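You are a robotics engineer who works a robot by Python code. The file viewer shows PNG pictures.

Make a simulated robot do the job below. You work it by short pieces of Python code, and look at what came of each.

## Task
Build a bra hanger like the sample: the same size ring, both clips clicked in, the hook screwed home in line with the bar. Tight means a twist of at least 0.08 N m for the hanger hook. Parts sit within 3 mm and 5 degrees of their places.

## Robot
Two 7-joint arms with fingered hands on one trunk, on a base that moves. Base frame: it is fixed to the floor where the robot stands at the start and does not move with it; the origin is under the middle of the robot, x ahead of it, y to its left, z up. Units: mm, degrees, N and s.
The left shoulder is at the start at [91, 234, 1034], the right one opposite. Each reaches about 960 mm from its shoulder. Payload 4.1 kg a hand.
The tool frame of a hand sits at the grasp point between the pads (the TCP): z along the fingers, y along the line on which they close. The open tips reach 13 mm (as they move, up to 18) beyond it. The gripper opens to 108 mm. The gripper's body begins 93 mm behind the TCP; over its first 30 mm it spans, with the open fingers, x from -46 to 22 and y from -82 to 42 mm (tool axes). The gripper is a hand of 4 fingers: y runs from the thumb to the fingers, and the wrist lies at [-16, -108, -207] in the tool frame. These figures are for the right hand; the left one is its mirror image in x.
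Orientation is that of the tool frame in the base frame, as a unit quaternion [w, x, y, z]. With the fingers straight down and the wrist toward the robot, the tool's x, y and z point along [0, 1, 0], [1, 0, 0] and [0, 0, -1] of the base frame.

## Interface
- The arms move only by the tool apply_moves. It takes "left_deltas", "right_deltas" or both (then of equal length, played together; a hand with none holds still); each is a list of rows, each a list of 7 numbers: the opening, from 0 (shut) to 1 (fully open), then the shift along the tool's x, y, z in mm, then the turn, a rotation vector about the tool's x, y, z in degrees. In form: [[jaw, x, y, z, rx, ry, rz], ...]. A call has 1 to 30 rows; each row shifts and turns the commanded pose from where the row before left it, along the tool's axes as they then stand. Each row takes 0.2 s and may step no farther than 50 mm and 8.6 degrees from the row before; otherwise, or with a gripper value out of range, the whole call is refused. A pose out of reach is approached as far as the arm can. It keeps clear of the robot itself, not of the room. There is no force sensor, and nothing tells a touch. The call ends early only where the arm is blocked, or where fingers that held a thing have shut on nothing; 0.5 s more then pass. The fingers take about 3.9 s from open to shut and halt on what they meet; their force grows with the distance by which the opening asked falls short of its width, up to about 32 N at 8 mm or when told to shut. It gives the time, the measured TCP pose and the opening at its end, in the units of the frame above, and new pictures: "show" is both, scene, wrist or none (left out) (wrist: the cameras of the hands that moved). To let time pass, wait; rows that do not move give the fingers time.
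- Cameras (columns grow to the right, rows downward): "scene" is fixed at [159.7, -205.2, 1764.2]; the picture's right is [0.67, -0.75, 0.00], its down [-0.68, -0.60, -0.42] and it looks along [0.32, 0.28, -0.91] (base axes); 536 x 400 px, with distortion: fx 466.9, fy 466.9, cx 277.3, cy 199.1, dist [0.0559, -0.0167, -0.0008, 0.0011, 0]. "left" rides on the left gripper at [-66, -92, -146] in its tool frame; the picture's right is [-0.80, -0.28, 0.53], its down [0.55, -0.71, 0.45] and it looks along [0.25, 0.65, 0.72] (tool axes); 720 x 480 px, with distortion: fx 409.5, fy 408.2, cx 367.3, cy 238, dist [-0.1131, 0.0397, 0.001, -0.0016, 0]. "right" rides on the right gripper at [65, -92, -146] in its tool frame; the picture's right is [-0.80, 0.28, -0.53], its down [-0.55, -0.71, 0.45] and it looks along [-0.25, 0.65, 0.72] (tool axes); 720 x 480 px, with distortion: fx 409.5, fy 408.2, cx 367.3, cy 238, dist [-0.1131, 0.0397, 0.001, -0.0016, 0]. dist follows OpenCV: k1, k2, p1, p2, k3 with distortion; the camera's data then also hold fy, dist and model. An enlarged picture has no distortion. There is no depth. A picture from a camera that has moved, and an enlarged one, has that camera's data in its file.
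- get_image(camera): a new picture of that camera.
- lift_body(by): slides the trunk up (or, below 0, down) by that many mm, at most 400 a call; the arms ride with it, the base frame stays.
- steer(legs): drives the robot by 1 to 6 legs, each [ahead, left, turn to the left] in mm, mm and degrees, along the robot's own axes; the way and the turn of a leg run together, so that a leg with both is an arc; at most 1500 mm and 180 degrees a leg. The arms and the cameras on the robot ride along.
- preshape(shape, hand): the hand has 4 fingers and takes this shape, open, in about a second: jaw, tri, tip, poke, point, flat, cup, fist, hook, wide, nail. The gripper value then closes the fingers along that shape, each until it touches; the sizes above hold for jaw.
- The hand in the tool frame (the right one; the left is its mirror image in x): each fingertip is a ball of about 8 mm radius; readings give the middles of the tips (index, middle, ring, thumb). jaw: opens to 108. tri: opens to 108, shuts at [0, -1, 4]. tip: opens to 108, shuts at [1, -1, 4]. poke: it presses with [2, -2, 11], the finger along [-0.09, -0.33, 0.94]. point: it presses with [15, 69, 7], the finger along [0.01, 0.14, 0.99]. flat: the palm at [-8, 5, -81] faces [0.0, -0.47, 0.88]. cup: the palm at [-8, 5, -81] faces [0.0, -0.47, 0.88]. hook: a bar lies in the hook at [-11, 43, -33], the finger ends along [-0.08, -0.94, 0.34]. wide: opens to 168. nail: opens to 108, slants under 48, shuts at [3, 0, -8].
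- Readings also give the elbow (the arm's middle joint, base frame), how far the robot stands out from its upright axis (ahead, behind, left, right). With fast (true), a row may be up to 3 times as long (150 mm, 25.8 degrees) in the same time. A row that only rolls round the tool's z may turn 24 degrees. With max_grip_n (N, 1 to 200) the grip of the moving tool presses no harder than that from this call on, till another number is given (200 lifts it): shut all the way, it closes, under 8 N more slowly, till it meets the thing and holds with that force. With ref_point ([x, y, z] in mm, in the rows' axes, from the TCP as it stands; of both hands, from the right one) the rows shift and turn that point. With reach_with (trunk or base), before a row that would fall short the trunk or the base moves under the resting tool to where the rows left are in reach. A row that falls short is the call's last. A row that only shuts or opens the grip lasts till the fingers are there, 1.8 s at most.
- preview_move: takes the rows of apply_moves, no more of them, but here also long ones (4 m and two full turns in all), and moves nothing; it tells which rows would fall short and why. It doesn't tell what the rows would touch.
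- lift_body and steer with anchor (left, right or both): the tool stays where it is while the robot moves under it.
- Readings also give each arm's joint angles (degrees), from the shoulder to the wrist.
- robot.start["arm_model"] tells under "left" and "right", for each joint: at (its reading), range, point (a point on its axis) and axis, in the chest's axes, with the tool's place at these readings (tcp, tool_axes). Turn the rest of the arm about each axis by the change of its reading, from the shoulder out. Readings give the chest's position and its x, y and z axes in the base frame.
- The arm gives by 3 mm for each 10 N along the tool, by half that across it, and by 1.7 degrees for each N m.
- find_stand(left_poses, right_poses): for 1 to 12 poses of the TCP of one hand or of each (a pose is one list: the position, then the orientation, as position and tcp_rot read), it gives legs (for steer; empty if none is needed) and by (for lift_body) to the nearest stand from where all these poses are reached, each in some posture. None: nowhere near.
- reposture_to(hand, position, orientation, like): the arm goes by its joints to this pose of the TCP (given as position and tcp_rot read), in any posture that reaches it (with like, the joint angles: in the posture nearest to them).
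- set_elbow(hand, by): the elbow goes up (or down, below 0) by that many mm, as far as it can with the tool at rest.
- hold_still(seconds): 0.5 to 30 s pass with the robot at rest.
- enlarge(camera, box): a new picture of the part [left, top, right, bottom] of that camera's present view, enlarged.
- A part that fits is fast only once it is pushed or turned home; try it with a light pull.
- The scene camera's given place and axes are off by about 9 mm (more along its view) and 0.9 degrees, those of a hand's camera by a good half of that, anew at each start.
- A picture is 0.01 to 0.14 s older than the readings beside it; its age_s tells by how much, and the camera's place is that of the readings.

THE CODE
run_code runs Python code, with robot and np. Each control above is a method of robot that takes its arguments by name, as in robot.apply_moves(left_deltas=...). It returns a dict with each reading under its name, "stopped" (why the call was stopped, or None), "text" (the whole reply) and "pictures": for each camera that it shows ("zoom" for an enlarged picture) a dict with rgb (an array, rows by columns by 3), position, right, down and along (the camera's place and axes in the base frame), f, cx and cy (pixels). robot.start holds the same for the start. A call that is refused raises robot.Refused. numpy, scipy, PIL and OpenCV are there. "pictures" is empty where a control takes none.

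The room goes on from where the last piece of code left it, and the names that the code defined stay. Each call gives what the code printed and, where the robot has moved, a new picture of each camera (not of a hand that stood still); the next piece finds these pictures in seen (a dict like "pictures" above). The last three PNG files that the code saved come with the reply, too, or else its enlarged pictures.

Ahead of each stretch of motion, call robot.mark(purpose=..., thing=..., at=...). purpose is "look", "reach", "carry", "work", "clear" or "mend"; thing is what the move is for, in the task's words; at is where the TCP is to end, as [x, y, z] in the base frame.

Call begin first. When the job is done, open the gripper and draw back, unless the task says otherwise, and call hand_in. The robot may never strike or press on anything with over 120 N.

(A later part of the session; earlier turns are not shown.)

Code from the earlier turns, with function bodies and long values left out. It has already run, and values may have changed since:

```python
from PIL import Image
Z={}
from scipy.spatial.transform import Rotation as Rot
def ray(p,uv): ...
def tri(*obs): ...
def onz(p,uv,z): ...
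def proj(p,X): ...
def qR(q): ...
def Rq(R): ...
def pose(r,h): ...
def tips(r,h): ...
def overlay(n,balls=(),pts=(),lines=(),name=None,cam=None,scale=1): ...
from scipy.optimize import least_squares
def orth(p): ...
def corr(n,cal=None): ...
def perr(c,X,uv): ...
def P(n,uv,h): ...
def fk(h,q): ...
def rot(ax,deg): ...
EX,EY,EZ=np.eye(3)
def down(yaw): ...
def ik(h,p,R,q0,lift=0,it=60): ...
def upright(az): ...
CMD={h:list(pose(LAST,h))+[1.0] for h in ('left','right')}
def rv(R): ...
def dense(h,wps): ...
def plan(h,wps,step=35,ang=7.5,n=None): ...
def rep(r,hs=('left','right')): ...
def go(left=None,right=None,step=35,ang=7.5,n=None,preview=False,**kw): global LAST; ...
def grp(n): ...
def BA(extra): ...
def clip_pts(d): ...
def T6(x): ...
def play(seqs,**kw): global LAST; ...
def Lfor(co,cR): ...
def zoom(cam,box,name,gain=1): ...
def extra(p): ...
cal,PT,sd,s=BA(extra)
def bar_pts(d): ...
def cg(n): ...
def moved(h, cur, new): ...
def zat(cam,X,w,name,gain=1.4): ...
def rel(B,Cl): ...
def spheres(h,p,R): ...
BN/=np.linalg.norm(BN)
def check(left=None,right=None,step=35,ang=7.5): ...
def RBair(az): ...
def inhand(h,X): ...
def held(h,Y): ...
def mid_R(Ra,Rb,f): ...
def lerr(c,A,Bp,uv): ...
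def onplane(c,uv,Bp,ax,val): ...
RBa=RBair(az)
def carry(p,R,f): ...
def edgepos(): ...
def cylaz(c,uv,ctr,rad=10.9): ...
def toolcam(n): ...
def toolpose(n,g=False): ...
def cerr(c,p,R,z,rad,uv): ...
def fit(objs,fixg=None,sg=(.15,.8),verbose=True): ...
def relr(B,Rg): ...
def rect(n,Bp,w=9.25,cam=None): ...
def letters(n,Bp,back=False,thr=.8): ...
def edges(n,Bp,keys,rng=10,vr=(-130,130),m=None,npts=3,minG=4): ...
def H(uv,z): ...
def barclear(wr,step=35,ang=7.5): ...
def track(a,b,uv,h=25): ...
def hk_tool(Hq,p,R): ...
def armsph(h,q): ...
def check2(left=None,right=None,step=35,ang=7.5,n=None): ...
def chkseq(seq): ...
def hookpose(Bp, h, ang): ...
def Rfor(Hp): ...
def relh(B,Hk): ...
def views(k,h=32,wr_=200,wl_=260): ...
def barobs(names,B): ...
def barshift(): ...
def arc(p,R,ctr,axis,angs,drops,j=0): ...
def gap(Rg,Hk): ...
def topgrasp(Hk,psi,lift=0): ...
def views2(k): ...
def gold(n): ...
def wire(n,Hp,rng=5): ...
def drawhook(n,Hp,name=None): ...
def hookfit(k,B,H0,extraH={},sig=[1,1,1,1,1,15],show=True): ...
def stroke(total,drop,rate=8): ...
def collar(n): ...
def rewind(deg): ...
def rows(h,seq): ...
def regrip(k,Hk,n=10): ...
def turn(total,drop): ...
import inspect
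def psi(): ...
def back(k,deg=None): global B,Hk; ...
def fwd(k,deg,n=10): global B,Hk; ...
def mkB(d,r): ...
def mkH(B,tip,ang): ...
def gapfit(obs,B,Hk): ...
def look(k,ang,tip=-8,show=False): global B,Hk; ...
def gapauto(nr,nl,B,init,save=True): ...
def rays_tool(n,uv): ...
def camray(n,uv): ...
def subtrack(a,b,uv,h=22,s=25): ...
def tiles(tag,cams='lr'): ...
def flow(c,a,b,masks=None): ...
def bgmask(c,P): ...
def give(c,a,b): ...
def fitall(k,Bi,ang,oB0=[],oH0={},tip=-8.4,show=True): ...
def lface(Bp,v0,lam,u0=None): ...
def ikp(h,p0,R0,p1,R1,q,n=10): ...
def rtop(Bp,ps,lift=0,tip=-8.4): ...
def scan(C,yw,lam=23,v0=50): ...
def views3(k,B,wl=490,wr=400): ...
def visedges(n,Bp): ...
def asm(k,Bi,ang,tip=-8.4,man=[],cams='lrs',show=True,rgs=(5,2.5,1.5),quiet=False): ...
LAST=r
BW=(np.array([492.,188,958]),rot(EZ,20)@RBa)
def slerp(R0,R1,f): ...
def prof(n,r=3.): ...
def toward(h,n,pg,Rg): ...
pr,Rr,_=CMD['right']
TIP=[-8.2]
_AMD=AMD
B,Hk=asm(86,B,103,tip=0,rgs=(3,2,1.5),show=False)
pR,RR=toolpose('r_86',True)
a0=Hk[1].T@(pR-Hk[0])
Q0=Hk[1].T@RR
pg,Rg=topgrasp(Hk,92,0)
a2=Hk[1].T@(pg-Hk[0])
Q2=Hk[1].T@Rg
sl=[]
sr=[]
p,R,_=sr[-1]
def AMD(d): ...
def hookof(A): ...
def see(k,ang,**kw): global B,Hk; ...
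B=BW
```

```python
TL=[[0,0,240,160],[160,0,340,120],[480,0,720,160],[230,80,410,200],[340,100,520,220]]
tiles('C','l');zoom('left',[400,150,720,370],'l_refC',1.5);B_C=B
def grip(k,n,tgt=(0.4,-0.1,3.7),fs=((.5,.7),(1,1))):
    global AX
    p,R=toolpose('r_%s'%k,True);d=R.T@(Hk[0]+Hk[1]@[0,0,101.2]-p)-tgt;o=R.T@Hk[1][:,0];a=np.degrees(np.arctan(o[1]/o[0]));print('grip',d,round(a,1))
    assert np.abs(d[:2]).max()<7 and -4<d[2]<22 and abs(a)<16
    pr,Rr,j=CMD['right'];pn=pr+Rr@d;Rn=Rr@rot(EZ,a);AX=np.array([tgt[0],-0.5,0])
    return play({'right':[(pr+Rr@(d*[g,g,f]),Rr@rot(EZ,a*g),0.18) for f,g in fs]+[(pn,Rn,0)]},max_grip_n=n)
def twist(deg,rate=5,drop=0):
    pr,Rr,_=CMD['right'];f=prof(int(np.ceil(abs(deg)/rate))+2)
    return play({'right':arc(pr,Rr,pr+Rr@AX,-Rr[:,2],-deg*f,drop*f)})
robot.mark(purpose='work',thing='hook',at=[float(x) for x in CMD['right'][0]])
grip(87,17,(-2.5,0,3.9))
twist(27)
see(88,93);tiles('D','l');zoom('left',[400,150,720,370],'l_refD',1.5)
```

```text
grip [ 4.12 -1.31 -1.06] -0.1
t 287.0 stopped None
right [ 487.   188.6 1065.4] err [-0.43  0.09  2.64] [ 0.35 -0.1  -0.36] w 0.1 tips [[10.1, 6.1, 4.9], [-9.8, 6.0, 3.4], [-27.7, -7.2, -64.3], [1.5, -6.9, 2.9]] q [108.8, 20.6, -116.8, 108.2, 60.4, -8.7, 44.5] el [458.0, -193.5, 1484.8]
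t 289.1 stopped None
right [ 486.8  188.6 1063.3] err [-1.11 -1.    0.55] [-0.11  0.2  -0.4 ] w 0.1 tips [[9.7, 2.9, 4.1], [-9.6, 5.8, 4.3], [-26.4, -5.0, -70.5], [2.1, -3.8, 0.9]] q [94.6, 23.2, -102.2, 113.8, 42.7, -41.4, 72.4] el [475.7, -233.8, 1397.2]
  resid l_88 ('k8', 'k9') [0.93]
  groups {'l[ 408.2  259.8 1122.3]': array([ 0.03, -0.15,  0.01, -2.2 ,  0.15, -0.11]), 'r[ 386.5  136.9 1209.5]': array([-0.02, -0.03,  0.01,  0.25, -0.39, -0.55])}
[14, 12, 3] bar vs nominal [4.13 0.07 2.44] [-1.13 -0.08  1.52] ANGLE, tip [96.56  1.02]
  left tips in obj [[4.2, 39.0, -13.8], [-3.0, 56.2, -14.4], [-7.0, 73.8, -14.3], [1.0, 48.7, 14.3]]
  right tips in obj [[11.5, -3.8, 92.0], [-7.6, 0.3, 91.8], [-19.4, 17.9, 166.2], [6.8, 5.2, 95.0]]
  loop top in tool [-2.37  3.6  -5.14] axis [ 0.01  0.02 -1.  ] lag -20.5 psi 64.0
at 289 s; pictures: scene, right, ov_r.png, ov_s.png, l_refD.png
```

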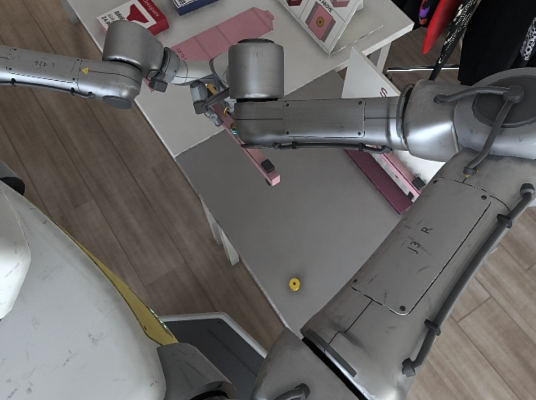

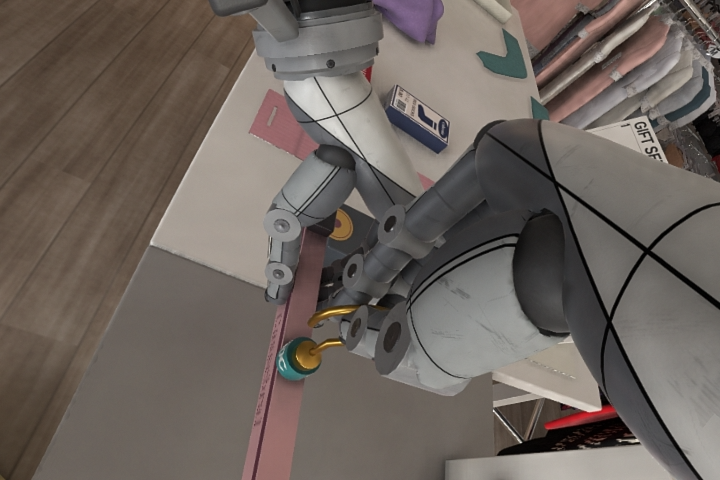

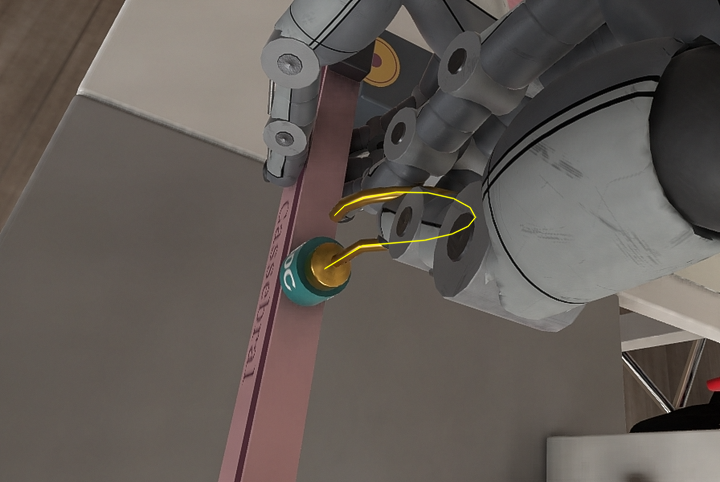

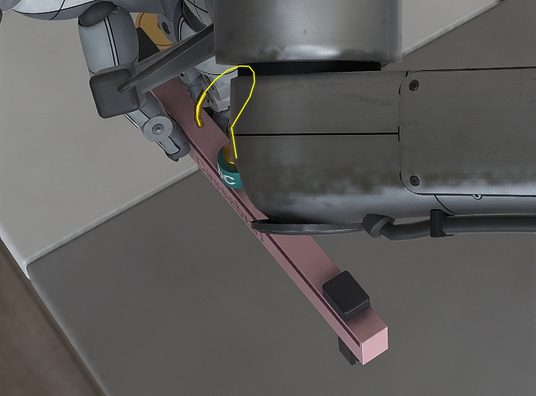

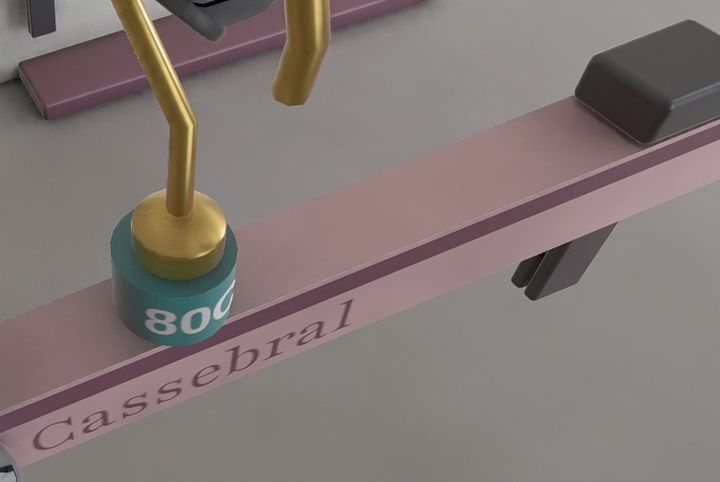

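```python
def give2(a,b):
    P,Q,I=flow('l',a,b);n='l_t%s_0'%a;cam=corr(n);Rc=np.stack([cam['right'],cam['down'],cam['along']],1);o=cam['position']
    r2=(P[:,:2]**2).sum(1);u,v=(P[:,:2]*(1-.1131*r2+.0397*r2**2)[:,None]*409+[367,238]).T
    card=(u<150+v*.35)&(v<165-u*.28);far=(u>165+v*.35)&(v>(u-205)*.9+4)&(v<88+np.maximum(0,u-250)*.9)&(u<345);brd=(u>575)&(u<635)&(v<150)|((u>360)&(u<450)&(v>170)&(v<205))
    m=card|far|brd;W=P@Rc.T;dep=np.where(far,1400,np.where(brd,(PT['bR']-o)@BN/(W@BN)-15,(760-o[0])/W[:,0]));W,Q,dep=W[m],Q[m],dep[m]
    def f(x):
        X=(W*dep[:,None]-x[3:])@Rot.from_rotvec(np.radians(x[:3])).as_matrix()@Rc;return np.r_[((X[:,:2]/X[:,2:])-Q[:,:2]).ravel()*1200/.15,x[3:]/2]
    s=least_squares(f,np.zeros(6),loss='soft_l1');s=least_squares(f,s.x,loss='cauchy');sd=np.sqrt(np.diag(np.linalg.pinv(s.jac.T@s.jac)));x=s.x
    p,R=toolpose(n);p2,R2=toolpose('l_t%s_0'%b);print(a,'->',b,card.sum(),far.sum(),brd.sum(),'rot',np.array2string(x[:3],precision=3),np.array2string(sd[:3],precision=3),'tcp shift',x[3:]+np.cross(np.radians(x[:3]),p-o),'med',np.median(np.abs(s.fun)).round(2),'| readings',rv(R2@R.T),p2-p);return x
src=inspect.getsource(flow).replace('h=14;s=14','h=14;s=30');exec(src)
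give2('C','D');print(LAST['text'])
Image.fromarray((255*(Z['l_88']['rgb']/255.)**(1/1.5)).astype(np.uint8)).save('l_88.png')
```

```text
C -> D 43 21 11 rot [-0.307 -0.136 -0.164] [0.005 0.003 0.003] tcp shift [ 0.54 -0.97  1.06] med 1.08 | readings [-0.11 -0.02 -0.22] [-0.25  0.55  1.68]
time_s: 289.1
left_position: [502.7, 234.3, 965.7]
left_tcp_rot: [0.146, 0.774, 0.595, -0.161]
left_width: 8.2
left_shape: jaw
left_fingertips: [[-8.4, 11.2, 4.8], [10.3, 11.0, 4.6], [28.0, 10.1, 1.3], [0.5, -17.3, 3.5]]
left_joint angles: [11.4, 65.5, -41.1, 128.2, 40.1, -40.2, 55.0]
left_elbow: [150.8, 576.8, 1182.4]
right_position: [486.8, 188.6, 1063.3]
right_tcp_rot: [0.0, 0.228, 0.974, -0.003]
right_width: 0.1
right_shape: tri
right_fingertips: [[9.7, 2.9, 4.1], [-9.6, 5.8, 4.3], [-26.4, -5.0, -70.5], [2.1, -3.8, 0.9]]
right_joint angles: [94.6, 23.2, -102.2, 113.8, 42.7, -41.4, 72.4]
right_elbow: [475.7, -233.8, 1397.2]
right joints allow a turn about the tool's z of: [120.0, -30.0]
trunk travel left (down, up): [-857.0, 83.0]
robot x, y, heading: [1.2, -3.6, -0.2]
stands out: [563.0, 289.0, 658.0, 313.0]
chest position: [4.1, 1.7, 1350.7]
chest axes: [[1.0, 0.0, -0.0036], [0.0, 1.0, -0.0019], [0.0036, 0.0019, 1.0]]
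at 289 s; pictures: l_88.png
```

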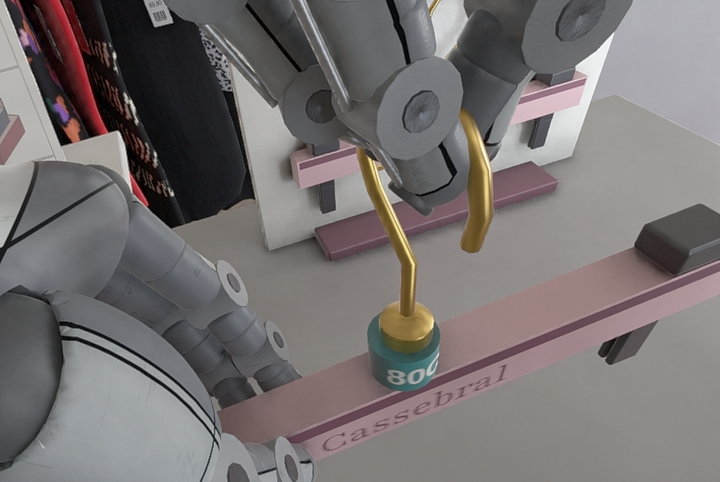

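```python
twist(13,rate=4,drop=2)
see(89,95);tiles('E','l');give2('C','E');print(LAST['left_fingertips'])
```

```text
t 290.8 stopped None
right [ 487.4  188.7 1062.3] err [-0.91 -1.31  1.55] [0.01 0.2  0.16] w 0.1 tips [[8.9, 1.2, 3.3], [-7.1, 6.6, 3.6], [-26.4, -5.0, -70.5], [2.3, -3.5, 2.1]] q [92.2, 21.4, -99.8, 115.1, 39.6, -53.1, 84.1] el [474.6, -223.1, 1379.9]
  resid r_89 ('k6', 'k7') [-0.54]
  groups {'l[ 408.3  260.2 1121.9]': array([ 0.04, -0.06, -0.03, -0.61, -0.02, -0.3 ]), 'r[ 376.5  159.9 1209.9]': array([-0.09, -0.03,  0.04, -0.11,  0.68, -0.03])}
[14, 13, 0] bar vs nominal [ 3.87 -1.53  3.5 ] [-1.57  0.04  2.34] ANGLE, tip [97.1  -0.42]
  left tips in obj [[5.4, 40.6, -13.2], [-2.4, 56.4, -14.3], [-6.9, 73.0, -14.1], [1.4, 48.7, 14.4]]
  right tips in obj [[10.6, -2.9, 92.3], [-5.7, 1.3, 91.9], [-15.3, 24.1, 165.3], [7.7, 4.6, 93.3]]
  loop top in tool [-1.47  4.81 -5.65] axis [ 0.02  0.03 -1.  ] lag -33.1 psi 51.0
C -> E 43 20 9 rot [-0.268 -0.05  -0.265] [0.004 0.003 0.003] tcp shift [ 0.46 -0.9   0.73] med 0.77 | readings [-0.1   0.04 -0.32] [-0.37  0.81  1.17]
[[-7.3, 10.6, 3.4], [10.3, 11.0, 4.6], [27.3, 10.1, 2.3], [0.5, -17.3, 3.5]]
at 291 s; pictures: scene, right, ov_l.png, ov_r.png, ov_s.png
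```

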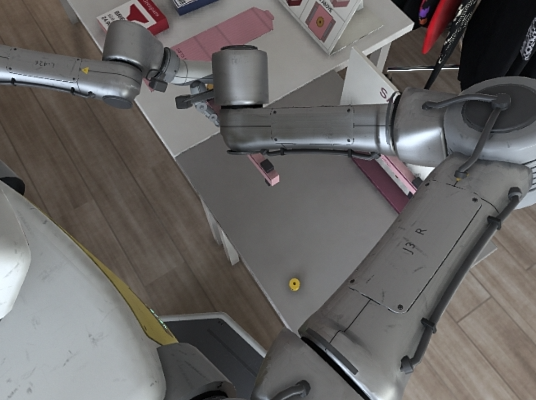

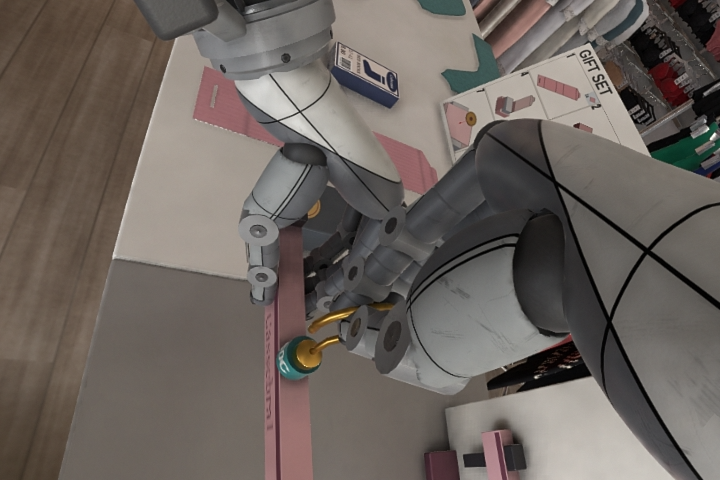

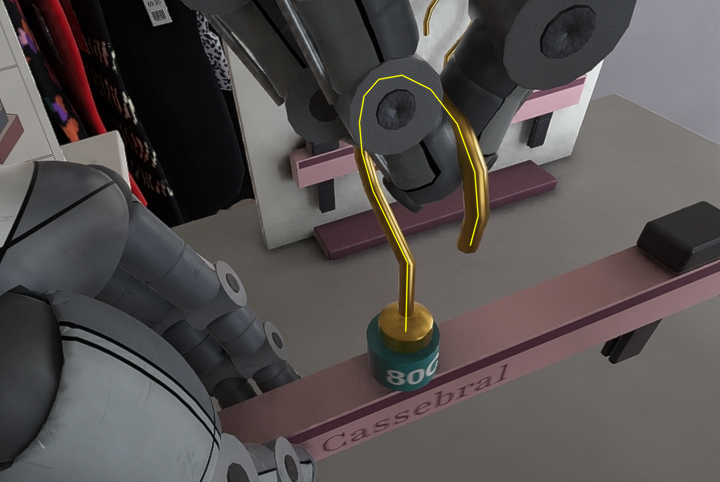

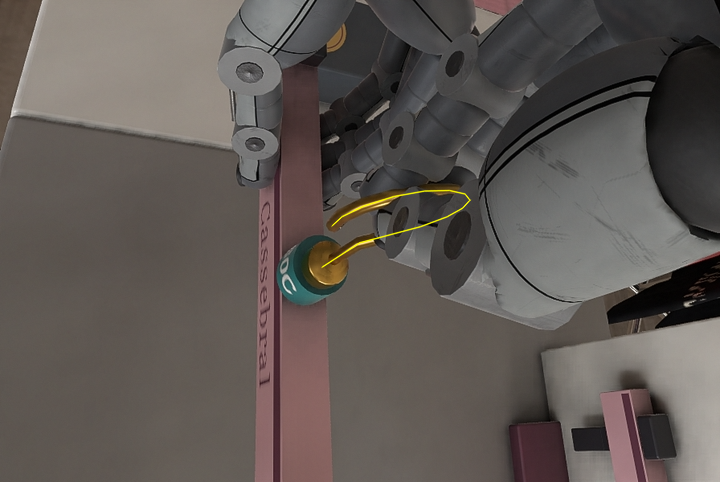

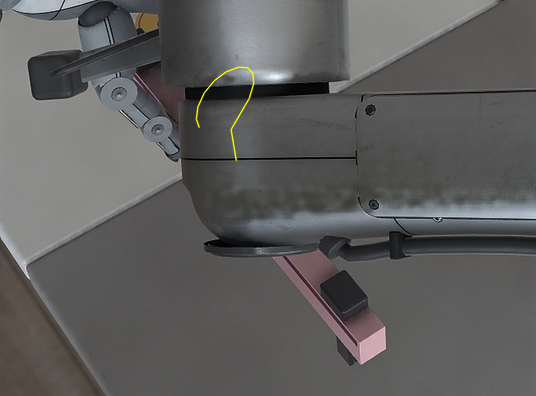

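```python
def strokeq(deg,rate=8.4,drop=0,start=None):
    pr,Rr,_=start or CMD['right'];f=prof(int(np.ceil(abs(deg)/rate))+2)
    return arc(pr,Rr,pr+Rr@AX,-Rr[:,2],-deg*f,drop*f)
for tgt in (195,210,225):
    sq=strokeq(psi()-tgt);print(tgt,len(sq),robot.preview_move(right_deltas=rows('right',sq))['text'].split('\nright fingertips')[0][:300])
for tgt in (-30,-45,-55):
    sq=strokeq(psi()-tgt);print(tgt,len(sq),robot.preview_move(right_deltas=rows('right',sq))['text'].split('\nright fingertips')[0][:300])
for tgt in (215,-50):
    sq=strokeq(psi()-tgt);chkseq({'left':[tuple(CMD['left'])]*len(sq),'right':sq})
```

```text
195 20 every row is in reach
210 21 every row is in reach
225 23 every row is in reach
-30 12 every row is in reach
-45 14 every row is in reach
-55 15 every row is in reach
hands / hand-bar / arm-bar / joint margin / board / table
[[ 26  25  24  25  26  24  22  21  22  22  21  22  25  28  33  35  38  41  43  39  36  35]
 [ 42  41  41  40  40  40  40  41  42  43  45  46  48  49  51  50  49  47  46  44  43  43]
 [143 143 143 146 151 161 171 180 185 190 194 199 204 209 214 220 223 224 226 228 230 232]
 [ 30  30  31  32  34  36  39  43  43  41  39  36  33  30  26  22  18  14  11   9   8   7]
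 [230 233 238 243 249 245 239 235 231 227 225 223 221 220 220 213 208 205 204 205 207 209]
 [269 269 269 269 269 269 269 269 269 269 269 269 269 269 269 269 269 269 269 269 269 269]]
[  95.   -8.  -81.   55.  119. -108. -132.]
hands / hand-bar / arm-bar / joint margin / board / table
[[ 27  28  31  34  38  43  41  33  28  26  21  19  17  16  16]
 [ 43  44  45  46  48  49  51  52  53  52  51  49  48  47  46]
 [143 143 145 147 151 155 161 167 173 180 188 196 203 209 211]
 [ 29  29  29  30  30  27  23  20  18  17  17  17  13  10   8]
 [228 226 224 223 223 223 223 224 226 228 229 230 232 234 235]
 [269 269 269 269 269 269 269 269 269 269 269 269 269 269 269]]
[ 110.   -4. -100.   91.   91.  -93.  164.]
at 291 s; pictures: scene
```

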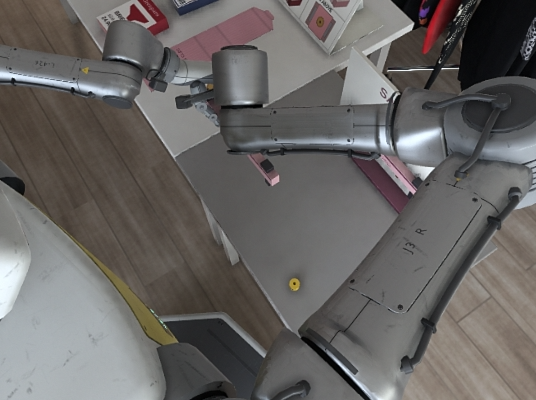

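```python
robot.mark(purpose='mend',thing='hook',at=[float(x) for x in CMD['right'][0]])
PSI=psi()
def turnto(tgt,rate=8.4,pitch=0.8):
    global PSI
    d=(psi()-PSI+180)%360-180;PSI+=d;deg=PSI-tgt;sq=strokeq(deg,rate,deg/360*pitch)
    pv=robot.preview_move(right_deltas=rows('right',sq))['text'];assert 'every row' in pv,pv
    r=play({'right':sq});PSI=tgt;assert not r['stopped'];return deg
turnto(200)
see(90,190)
```

```text
t 295.3 stopped None
right [ 488.8  185.5 1061.3] err [-1.52 -0.03  0.19] [ 0.29  0.22 -0.37] w 0.1 tips [[11.2, 4.1, 4.8], [-9.3, -0.3, 2.2], [-26.4, -5.0, -70.5], [2.7, -2.8, 2.0]] q [100.3, -6.2, -114.7, 39.0, -31.0, 96.8, 31.9] el [428.9, -46.7, 1369.7]
  resid s_90 ('k5', 'k6') [0.5]
  groups {'l[ 410.1  259.3 1124.9]': array([-0.31, -0.06,  0.01, -0.95,  1.28, -0.82]), 'r[ 597.6  156.4 1208.1]': array([-0.03, -0.17,  0.13, -0.29, -0.16, -1.74])}
[15, 12, 4] bar vs nominal [ 5.57 -1.1   3.19] [-0.56 -0.8   1.03] ANGLE, tip [221.51  98.  ]
  left tips in obj [[5.6, 38.5, -13.3], [-1.6, 58.0, -14.7], [-6.9, 73.1, -13.6], [1.4, 49.5, 15.1]]
  right tips in obj [[13.4, -4.9, 88.9], [-5.9, 3.0, 91.9], [-20.4, 10.7, 164.9], [6.3, 3.4, 91.8]]
  loop top in tool [-3.13  1.66 -7.25] axis [-0.02  0.   -1.  ] lag -10.2 psi -160.0
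at 295 s; pictures: scene, right, ov_l.png, ov_r.png, ov_s.png
```

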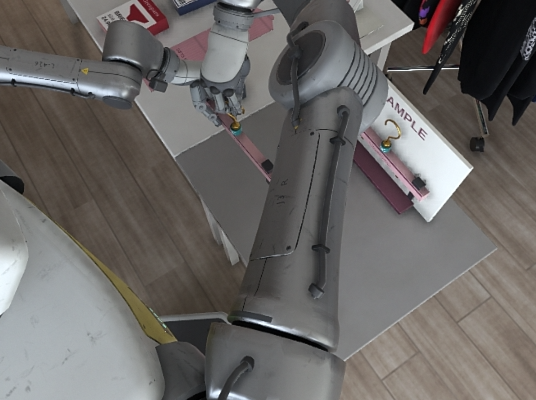

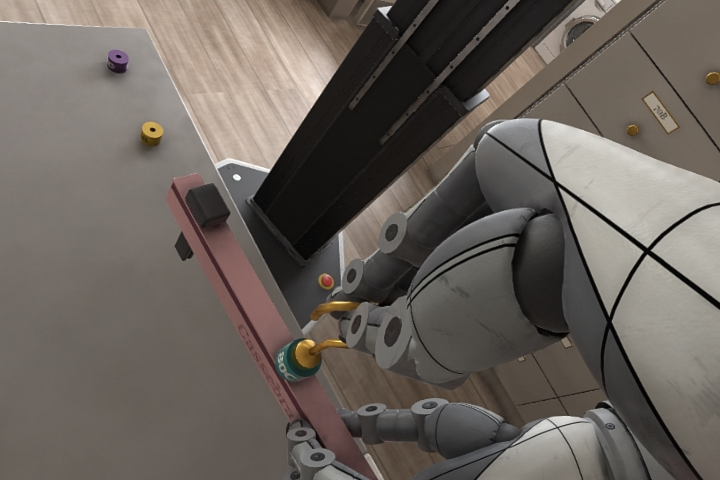

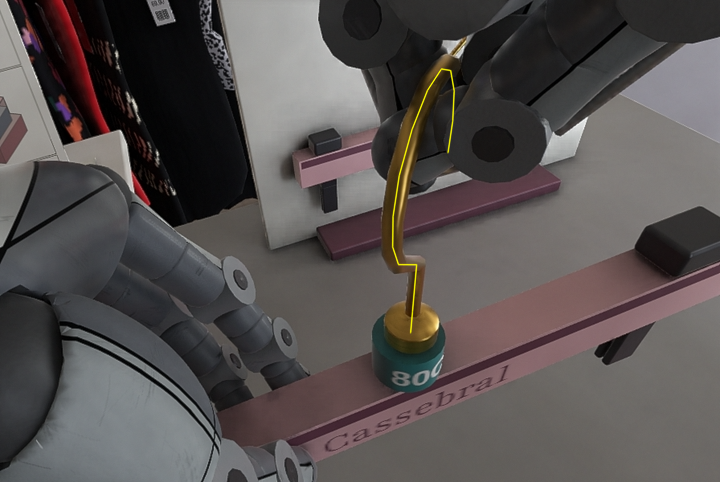

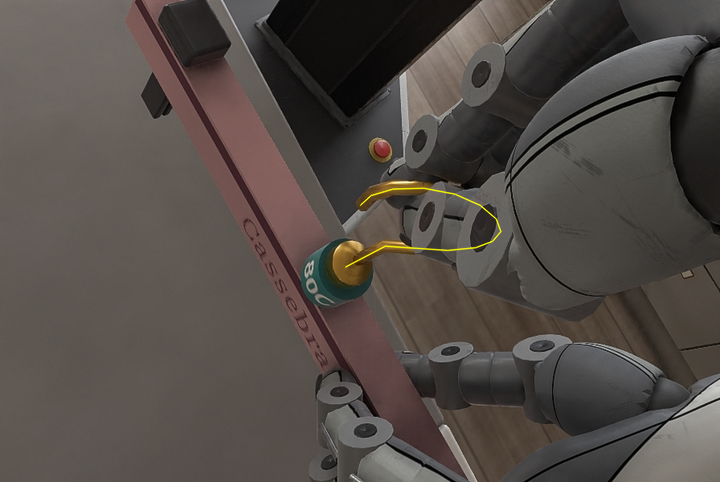

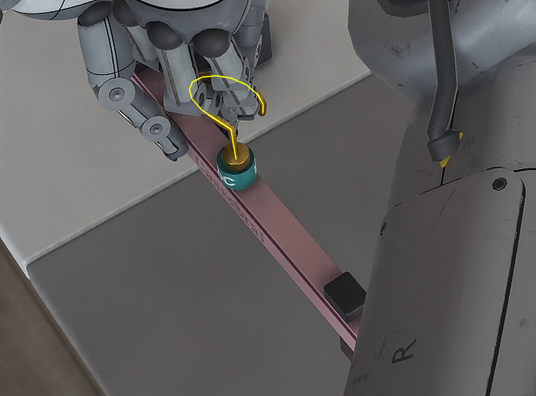

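```python
ANG=221.5
def rewindto(tgt,lift=15):
    global PSI
    PSI+=(psi()-PSI+180)%360-180;deg=tgt-PSI;s=np.sign(deg)
    pr,Rr,_=CMD['right'];up=-Rr[:,2]
    sq=[(pr,Rr,0.2),(pr+.3*lift*up,Rr@rot(EZ,-2*s),0.2),(pr+.75*lift*up,Rr@rot(EZ,-8*s),0.2),(pr+lift*up,Rr@rot(EZ,-16*s),0.2)]
    n=int(np.ceil((abs(deg)-16)/21.5+1.6));w=np.minimum(1,np.minimum((np.arange(n)+2)/3.,np.arange(n,0,-1)/3.5));a=16*s+np.cumsum(w)/w.sum()*(deg-16*s)
    sq+=[(pr+lift*up,Rr@rot(EZ,-x),0.2) for x in a]
    pv=robot.preview_move(right_deltas=rows('right',sq))['text'];assert 'every row' in pv,pv
    r=play({'right':sq});PSI=tgt;assert not r['stopped']
HOME=96.
def see2(k,ang,**kw):
    global ANG
    TIP[0]=-7.8+0.8*(ang-HOME)/360;see(k,ang,**kw);ANG=float(B[2][0]);print('  turns out',round((ANG-HOME)/360,3))
rewindto(30,18)
B=BW;see2(91,ANG)
```

```text
Traceback (most recent call last):
  File "code181", line 15, in <module>
    rewindto(30,18)
    ~~~~~~~~^^^^^^^
  File "code181", line 9, in rewindto
    pv=robot.preview_move(right_deltas=rows('right',sq))['text'];assert 'every row' in pv,pv
                                                                        ^^^^^^^^^^^^^^^^^
AssertionError: right hand would fall short: row 13 (row 13: the arm would meet the robot's body; short by 0.0 mm and 6.0 degrees; another posture of the arm reaches the last pose; with reach_with the robot looks for a place from which the rows are in reach)
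right fingertips at the last pose, as now bent (base frame): [[488.0, 197.0, 1078.0], [494.0, 177.0, 1081.0], [499.0, 159.0, 1154.0], [486.0, 185.0, 1081.0]]
at 295 s; pictures: scene
```

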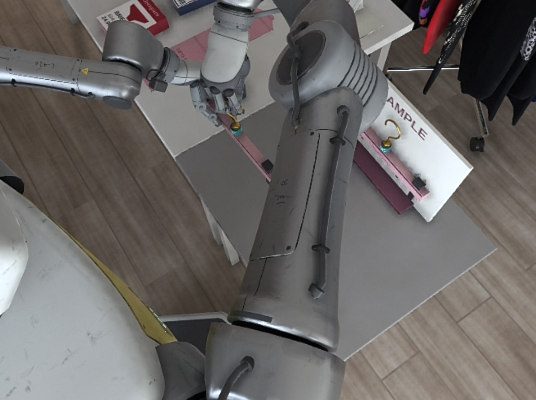

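```python
def rewq(tgt,lift=15,rate=21.5,start=None,p0=None):
    deg=tgt-(PSI if p0 is None else p0);s=np.sign(deg)
    pr,Rr,_=start or CMD['right'];up=-Rr[:,2]
    sq=[(pr,Rr,0.2),(pr+.3*lift*up,Rr@rot(EZ,-2*s),0.2),(pr+.75*lift*up,Rr@rot(EZ,-8*s),0.2),(pr+lift*up,Rr@rot(EZ,-16*s),0.2)]
    n=int(np.ceil((abs(deg)-16)/rate+1.6));w=np.minimum(1,np.minimum((np.arange(n)+2)/3.,np.arange(n,0,-1)/3.5));a=16*s+np.cumsum(w)/w.sum()*(deg-16*s)
    return sq+[(pr+lift*up,Rr@rot(EZ,-x),0.2) for x in a]
for tgt in (40,30,10,-20):
    for rate in (21.5,14,9):
        sq=rewq(tgt,18,rate);print(tgt,rate,len(sq),robot.preview_move(right_deltas=rows('right',sq))['text'].split('\nright fingertips')[0][:150])
print(LAST['text'])
q=np.array(LAST['right_joint angles']);sq=rewq(10,18,9)
for p,R,_ in sq[3::2]:
    q,e,mg,el=ik('right',p,R,q,330,it=8);print(round(np.degrees(np.arctan2(R[1,1],R[0,1]))),q.round(),el.round())
```

```text
40 21.5 13 every row is in reach
40 14 16 every row is in reach
40 9 22 every row is in reach
30 21.5 13 right hand would fall short: row 13 (row 13: the arm would meet the robot's body; short by 0.0 mm and 6.0 degrees; another posture of the arm reaches 
30 14 17 right hand would fall short: row 16 (row 16: the arm would meet the robot's body; short by 0.0 mm and 4.0 degrees; another posture of the arm reaches 
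30 9 23 every row is in reach
10 21.5 14 right hand would fall short: row 12 (row 12: the arm would meet the robot's body; short by 1.0 mm and 12.0 degrees; another posture of the arm reaches
10 14 19 right hand would fall short: row 16 (row 16: the arm would meet the robot's body; short by 0.0 mm and 3.0 degrees; another posture of the arm reaches 
10 9 25 every row is in reach
-20 21.5 16 right hand would fall short: row 12 (row 12: the arm would meet the robot's body; short by 0.0 mm and 7.0 degrees; another posture of the arm reaches 
-20 14 21 right hand would fall short: row 16 (row 16: the arm would meet the robot's body; short by 0.0 mm and 12.0 degrees; another posture of the arm reaches
-20 9 29 every row is in reach
time_s: 295.3
left_position: [502.9, 234.5, 965.7]
left_tcp_rot: [0.146, 0.773, 0.597, -0.161]
left_width: 9.4
left_shape: jaw
left_fingertips: [[-10.1, 10.2, 3.7], [10.7, 10.6, 2.4], [26.5, 8.9, 1.1], [0.4, -18.7, 3.2]]
left_joint angles: [11.3, 65.2, -41.0, 128.3, 39.6, -40.6, 55.4]
left_elbow: [150.6, 573.5, 1180.7]
right_position: [488.8, 185.5, 1061.3]
right_tcp_rot: [0.0, 0.817, -0.576, -0.001]
right_width: 0.1
right_shape: tri
right_fingertips: [[11.2, 4.1, 4.8], [-9.3, -0.3, 2.2], [-26.4, -5.0, -70.5], [2.7, -2.8, 2.0]]
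right_joint angles: [100.3, -6.2, -114.7, 39.0, -31.0, 96.8, 31.9]
right_elbow: [428.9, -46.7, 1369.7]
right joints allow a turn about the tool's z of: [140.0, 0.0]
trunk travel left (down, up): [-857.0, 83.0]
robot x, y, heading: [1.2, -3.6, -0.2]
stands out: [690.0, 289.0, 658.0, 319.0]
chest position: [5.3, 3.0, 1350.7]
chest axes: [[1.0, 0.0, -0.0037], [0.0, 1.0, -0.0028], [0.0037, 0.0028, 1.0]]
-176 [ 101.   -1. -112.   45.  -27.   90.   46.] [ 446.  -75. 1378.]
169 [ 100.    4. -110.   53.  -25.   80.   59.] [ 458. -106. 1385.]
151 [ 100.   10. -109.   63.  -23.   66.   73.] [ 468. -144. 1396.]
133 [ 100.   15. -110.   73.  -23.   51.   88.] [ 473. -176. 1410.]
115 [ 102.   19. -112.   82.  -23.   35.  103.] [ 473. -197. 1431.]
97 [ 107.   21. -118.   90.  -22.   18.  119.] [ 466. -199. 1464.]
79 [ 115.   19. -126.   98.  -18.    2.  136.] [ 449. -172. 1509.]
61 [ 125.   13. -134.  104.   -9.  -11.  151.] [ 417. -123. 1551.]
43 [ 134.    5. -138.  109.    6.  -19.  163.] [ 375.  -65. 1578.]
25 [ 142.   -3. -140.  112.   24.  -22.  172.] [ 324.   -9. 1590.]
13 [ 148.   -8. -139.  113.   42.  -21.  172.] [ 287.   25. 1589.]
at 295 s; pictures: scene
```

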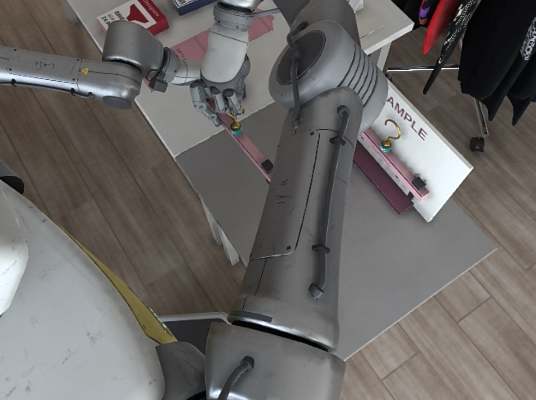

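```python
def rewindto(tgt,lift=15):
    global PSI
    PSI+=(psi()-PSI+180)%360-180
    for rate in (21.5,14,9):
        sq=rewq(tgt,lift,rate);pv=robot.preview_move(right_deltas=rows('right',sq))['text']
        if 'every row' in pv: break
    else: raise Exception(pv)
    r=play({'right':sq});PSI=tgt;assert not r['stopped'];print('  rate',rate)
rewindto(30,18)
B=BW;see2(91,ANG)
```

```text
t 302.0 stopped None
right [ 490.6  186.  1082.1] err [0.32 0.4  2.99] [ 0.05 -0.16  7.18] w 23.8 tips [[10.6, 18.2, 4.4], [-9.0, 18.5, 4.6], [-27.1, -8.1, -59.9], [-0.9, -18.5, 2.8]] q [129.3, 8.5, -132.3, 113.9, 25.6, -29.2, 145.0] el [391.5, -84.5, 1573.6]
  rate 9
  resid r_91 ('elb', 'k1') [ 0.5  -0.06]
  groups {'l[ 408.6  259.7 1120.5]': array([-0.01, -0.23,  0.06, -1.09,  0.28, -0.05]), 'r[ 376.   183.5 1227.6]': array([-0.07,  0.04, -0.04,  0.54, -0.59, -0.42])}
[16, 14, 4] bar vs nominal [-1.36 -0.17  2.13] [-0.01 -1.4  -1.51] ANGLE, tip [217.78  88.32]
  left tips in obj [[5.7, 39.0, -12.9], [-0.9, 56.6, -13.7], [-6.7, 72.6, -14.2], [2.3, 49.2, 15.2]]
  right tips in obj [[-11.7, 18.7, 114.9], [7.5, 22.6, 114.8], [29.4, 2.0, 180.3], [6.2, -15.2, 117.9]]
  loop top in tool [ 2.52 -1.82 18.89] axis [-0.   -0.04 -1.  ] lag 10.4 psi 30.0
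  turns out 0.338
at 302 s; pictures: scene, right, ov_l.png, ov_r.png, ov_s.png
```

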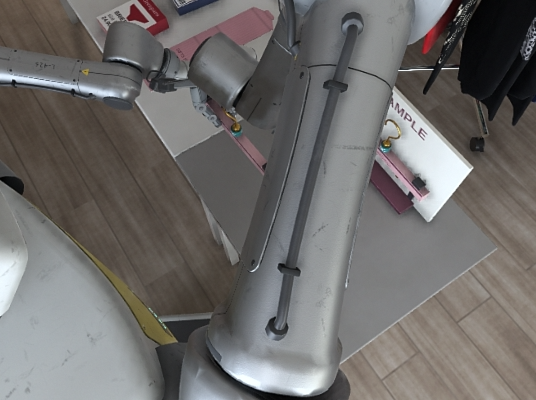

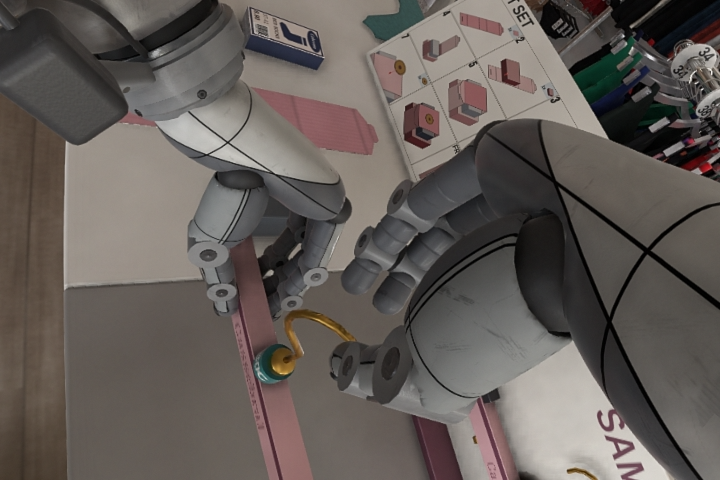

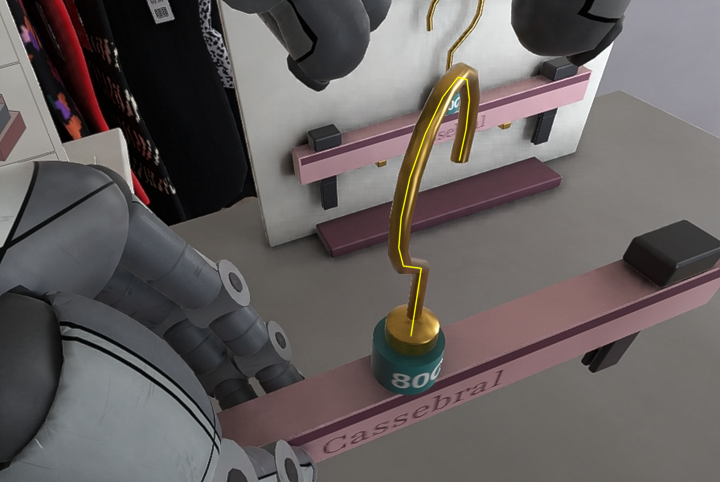

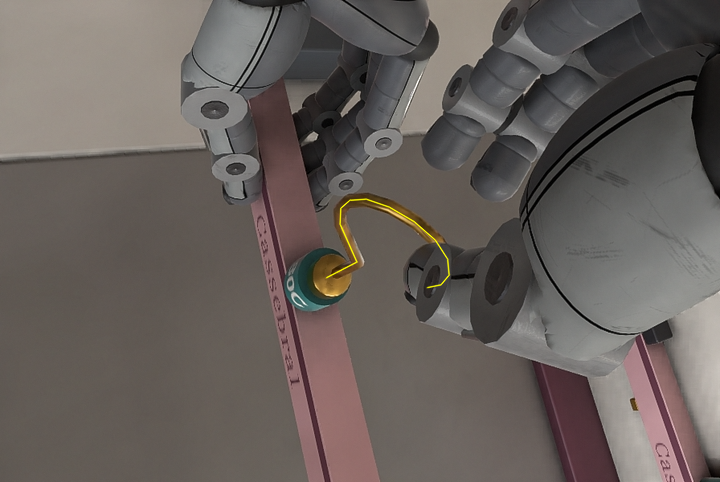

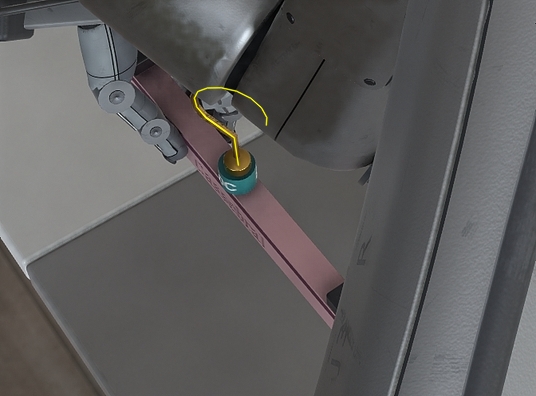

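```python
print(LAST['text'])
def sim(C,q0,path,it=8):
    q=np.array(q0,float);out=[]
    for ps in path:
        p,R=rtop((np.array(C,float),RBa),ps);q,e,mg,el=ik('right',p,R,q,330,it=it);out.append((ps,int(q[5]),int(el[2]),int(mg)))
    return q,out
qA=[95.5,16.5,-93.3,114.2,45.3,-60.4,101.1]
for C in ((492,188,958),(490,200,1000),(480,215,1010),(470,230,1015),(470,230,1040)):
    q,o=sim(C,qA,list(range(27,208,9))+list(range(198,26,-9)));print(C,o[::4],q.round())
```

```text
time_s: 302.0
left_position: [502.3, 235.3, 963.3]
left_tcp_rot: [0.145, 0.773, 0.597, -0.16]
left_width: 9.1
left_shape: jaw
left_fingertips: [[-8.8, 9.9, 4.2], [9.9, 9.7, 2.4], [26.8, 9.3, 0.6], [0.4, -18.7, 3.2]]
left_joint angles: [11.2, 65.0, -41.2, 127.9, 39.5, -40.3, 55.0]
left_elbow: [152.4, 570.9, 1183.9]
right_position: [490.6, 186.0, 1082.1]
right_tcp_rot: [0.003, 0.445, 0.896, 0.0]
right_width: 23.8
right_shape: tri
right_fingertips: [[10.6, 18.2, 4.4], [-9.0, 18.5, 4.6], [-27.1, -8.1, -59.9], [-0.9, -18.5, 2.8]]
right_joint angles: [129.3, 8.5, -132.3, 113.9, 25.6, -29.2, 145.0]
right_elbow: [391.5, -84.5, 1573.6]
right hand out of reach, approached as far as the arm can: row 22 (row 22: the arm would meet the robot's body; short by 0.0 mm and 5.0 degrees)
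right joints allow a turn about the tool's z of: [0.0, -160.0]
trunk travel left (down, up): [-857.0, 83.0]
robot x, y, heading: [1.2, -3.6, -0.2]
stands out: [562.0, 289.0, 658.0, 311.0]
chest position: [4.1, 4.0, 1351.1]
chest axes: [[1.0, 0.0, -0.0034], [0.0, 1.0, -0.0023], [0.0034, 0.0023, 1.0]]
(492, 188, 958) [(27, -70, 1382, 28), (63, -39, 1406, 30), (99, 15, 1536, 14), (135, 51, 1511, 0), (171, 75, 1454, 0), (207, 94, 1411, 0), (171, 75, 1448, 3), (135, 47, 1493, 8), (99, 10, 1507, 18), (63, -33, 1441, 31), (27, -64, 1419, 28)] [ 101.   16. -104.  115.   44.  -65.  112.]
(490, 200, 1000) [(27, -70, 1415, 28), (63, -41, 1429, 29), (99, -22, 1478, 39), (135, -60, 1381, 38), (171, -89, 1361, 25), (207, -110, 1359, 4), (171, -89, 1360, 25), (135, -60, 1380, 38), (99, -23, 1473, 39), (63, -39, 1445, 30), (27, -68, 1428, 28)] [102.  17. -97. 116.  49. -69. 107.]
(480, 215, 1010) [(27, -71, 1422, 29), (63, -43, 1433, 30), (99, -23, 1483, 39), (135, -60, 1386, 37), (171, -89, 1364, 25), (207, -110, 1363, 4), (171, -90, 1364, 24), (135, -60, 1384, 37), (99, -24, 1480, 39), (63, -38, 1459, 30), (27, -67, 1446, 29)] [105.  15. -97. 115.  52. -68. 109.]
(470, 230, 1015) [(27, -72, 1425, 30), (63, -45, 1433, 30), (99, -24, 1482, 39), (135, -60, 1387, 35), (171, -89, 1365, 23), (207, -111, 1365, 3), (171, -90, 1365, 23), (135, -60, 1386, 35), (99, -23, 1483, 39), (63, -39, 1465, 31), (27, -67, 1456, 30)] [107.  13. -97. 114.  54. -68. 110.]
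(470, 230, 1040) [(27, -73, 1444, 29), (63, -46, 1446, 30), (99, -30, 1474, 39), (135, -62, 1395, 36), (171, -91, 1376, 23), (207, -113, 1376, 1), (171, -92, 1375, 22), (135, -62, 1394, 36), (99, -28, 1482, 39), (63, -38, 1491, 30), (27, -65, 1488, 29)] [112.  14. -97. 115.  57. -65. 110.]
at 302 s; pictures: none, as the robot has not moved
```

```python
r=robot.set_elbow(hand='right',by=-170);LAST=r;print(r['text'])
def qR(q): return Rot.from_quat([q[1],q[2],q[3],q[0]]).as_matrix()
print(rv(qR(r['right_tcp_rot'])@CMD['right'][1].T),np.array(r['right_position'])-CMD['right'][0])
print(robot.preview_move(right_deltas=[[0.2,0,0,0,0,0,0]])['text']);print(robot.preview_move(right_deltas=[[0.2,0,-200,0,0,0,0]])['text'])
```

```text
time_s: 303.5
left_position: [501.9, 235.4, 963.0]
left_tcp_rot: [0.145, 0.773, 0.597, -0.16]
left_width: 8.9
left_shape: jaw
left_fingertips: [[-8.8, 9.9, 4.2], [8.1, 9.9, 2.7], [26.8, 9.3, 0.6], [0.4, -18.7, 3.2]]
left_joint angles: [11.1, 65.3, -41.1, 128.1, 39.6, -40.3, 55.1]
left_elbow: [152.0, 574.7, 1180.9]
right_position: [490.7, 185.7, 1082.3]
right_tcp_rot: [0.002, 0.445, 0.895, -0.002]
right_width: 23.8
right_shape: tri
right_fingertips: [[10.6, 18.2, 4.4], [-9.0, 18.5, 4.6], [-27.1, -8.1, -59.9], [-0.9, -18.5, 2.8]]
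right_joint angles: [95.8, 20.1, -99.2, 117.2, 41.9, -63.3, 98.1]
right_elbow: [478.4, -210.7, 1400.9]
trunk travel left (down, up): [-857.0, 83.0]
robot x, y, heading: [1.2, -3.6, -0.2]
stands out: [561.0, 289.0, 658.0, 305.0]
chest position: [5.5, 2.9, 1348.6]
chest axes: [[1.0, -0.0001, -0.0035], [0.0001, 1.0, -0.002], [0.0035, 0.002, 1.0]]
[-0.09  0.06  7.13] [0.42 0.1  3.19]
every row is in reach
right fingertips at the last pose, as now bent (base frame): [[498.0, 204.0, 1079.0], [510.0, 189.0, 1079.0], [499.0, 159.0, 1143.0], [475.0, 173.0, 1080.0]]
right hand would fall short: row 1 (row 1: the arm would meet the robot's body; short by 22.0 mm and 0.0 degrees; another posture of the arm reaches the last pose; with reach_with the robot looks for a place from which the rows are in reach)
right fingertips at the last pose, as now bent (base frame): [[338.0, 84.0, 1078.0], [351.0, 69.0, 1078.0], [340.0, 38.0, 1142.0], [315.0, 52.0, 1079.0]]
at 304 s; pictures: scene
```

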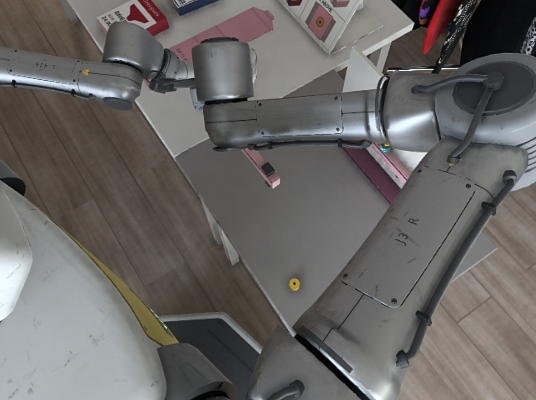

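```python
CMD['right']=[np.array(r['right_position'],float),qR(r['right_tcp_rot']),0.2];PSI=psi()
BW=(np.array([480.,215,1013]),BW[1]);BN0=BW
Bn=(BW[0],BW[1],B[2]);pl,Rl=moved('left',B,Bn);pn,Rn=toward('right','r_91',*topgrasp(hookof(Bn),27,14))
robot.mark(purpose='mend',thing='hook',at=[float(x) for x in pn])
go(left=[(pl,Rl,0)],right=[(pn,Rn,0.2)],step=14)
def see(k,ang,**kw):
    global B,Hk
    zat('right',BW[0]+BW[1]@[60,0,0],440,'r_%s'%k,1.4);zoom('left',[150,0,720,380],'l_%s'%k,1.5);zat('scene',BW[0]+BW[1]@[40,-20,0],140,'s_%s'%k,1.2)
    B,Hk=asm(k,B,ang,tip=0,**kw)
B=BW;see2(92,ANG)
```

```text
t 305.2 stopped None
left [ 491.1  259.9 1019.2] err [-1.51 -2.24  0.96] [-0.34 -0.29 -0.15] w 9.0 tips [[-8.8, 9.9, 4.2], [8.4, 9.9, 2.5], [26.8, 9.3, 0.6], [0.4, -18.7, 3.2]] q [12.0, 75.6, -37.3, 133.1, 50.4, -37.9, 55.4] el [144.8, 600.6, 1244.7]
right [ 480.3  215.  1138.9] err [-1.16 -0.76  1.47] [ 0.34 -0.39  0.09] w 23.8 tips [[10.6, 18.2, 4.4], [-9.0, 18.5, 4.6], [-27.1, -8.1, -59.9], [-0.9, -18.5, 2.8]] q [102.1, 16.3, -93.0, 116.1, 51.7, -72.4, 105.9] el [465.7, -169.9, 1440.3]
  resid r_92 ('cone', 'elb') [-0.67]
  groups {'l[ 403.   288.6 1178.1]': array([-0.03, -0.21,  0.07, -0.02,  0.34,  0.04]), 'r[ 367.4  231.8 1284.5]': array([-0.21,  0.05, -0.05,  0.33, -0.04, -0.07])}
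[15, 16, 0] bar vs nominal [ 0.39 -2.98  0.68] [-0.62 -0.53  0.25] ANGLE, tip [217.54 -17.85]
  left tips in obj [[5.9, 39.3, -12.9], [-0.1, 55.5, -13.6], [-6.4, 72.9, -13.8], [2.7, 49.3, 15.3]]
  right tips in obj [[-10.6, 20.1, 115.4], [9.0, 20.7, 115.0], [28.0, -5.5, 179.4], [1.5, -16.4, 116.9]]
  loop top in tool [ 0.2  -2.04 18.5 ] axis [ 0.01 -0.   -1.  ] lag 1.0 psi 26.7
  turns out 0.338
at 305 s; pictures: scene, right, left, ov_l.png, ov_r.png, ov_s.png
```

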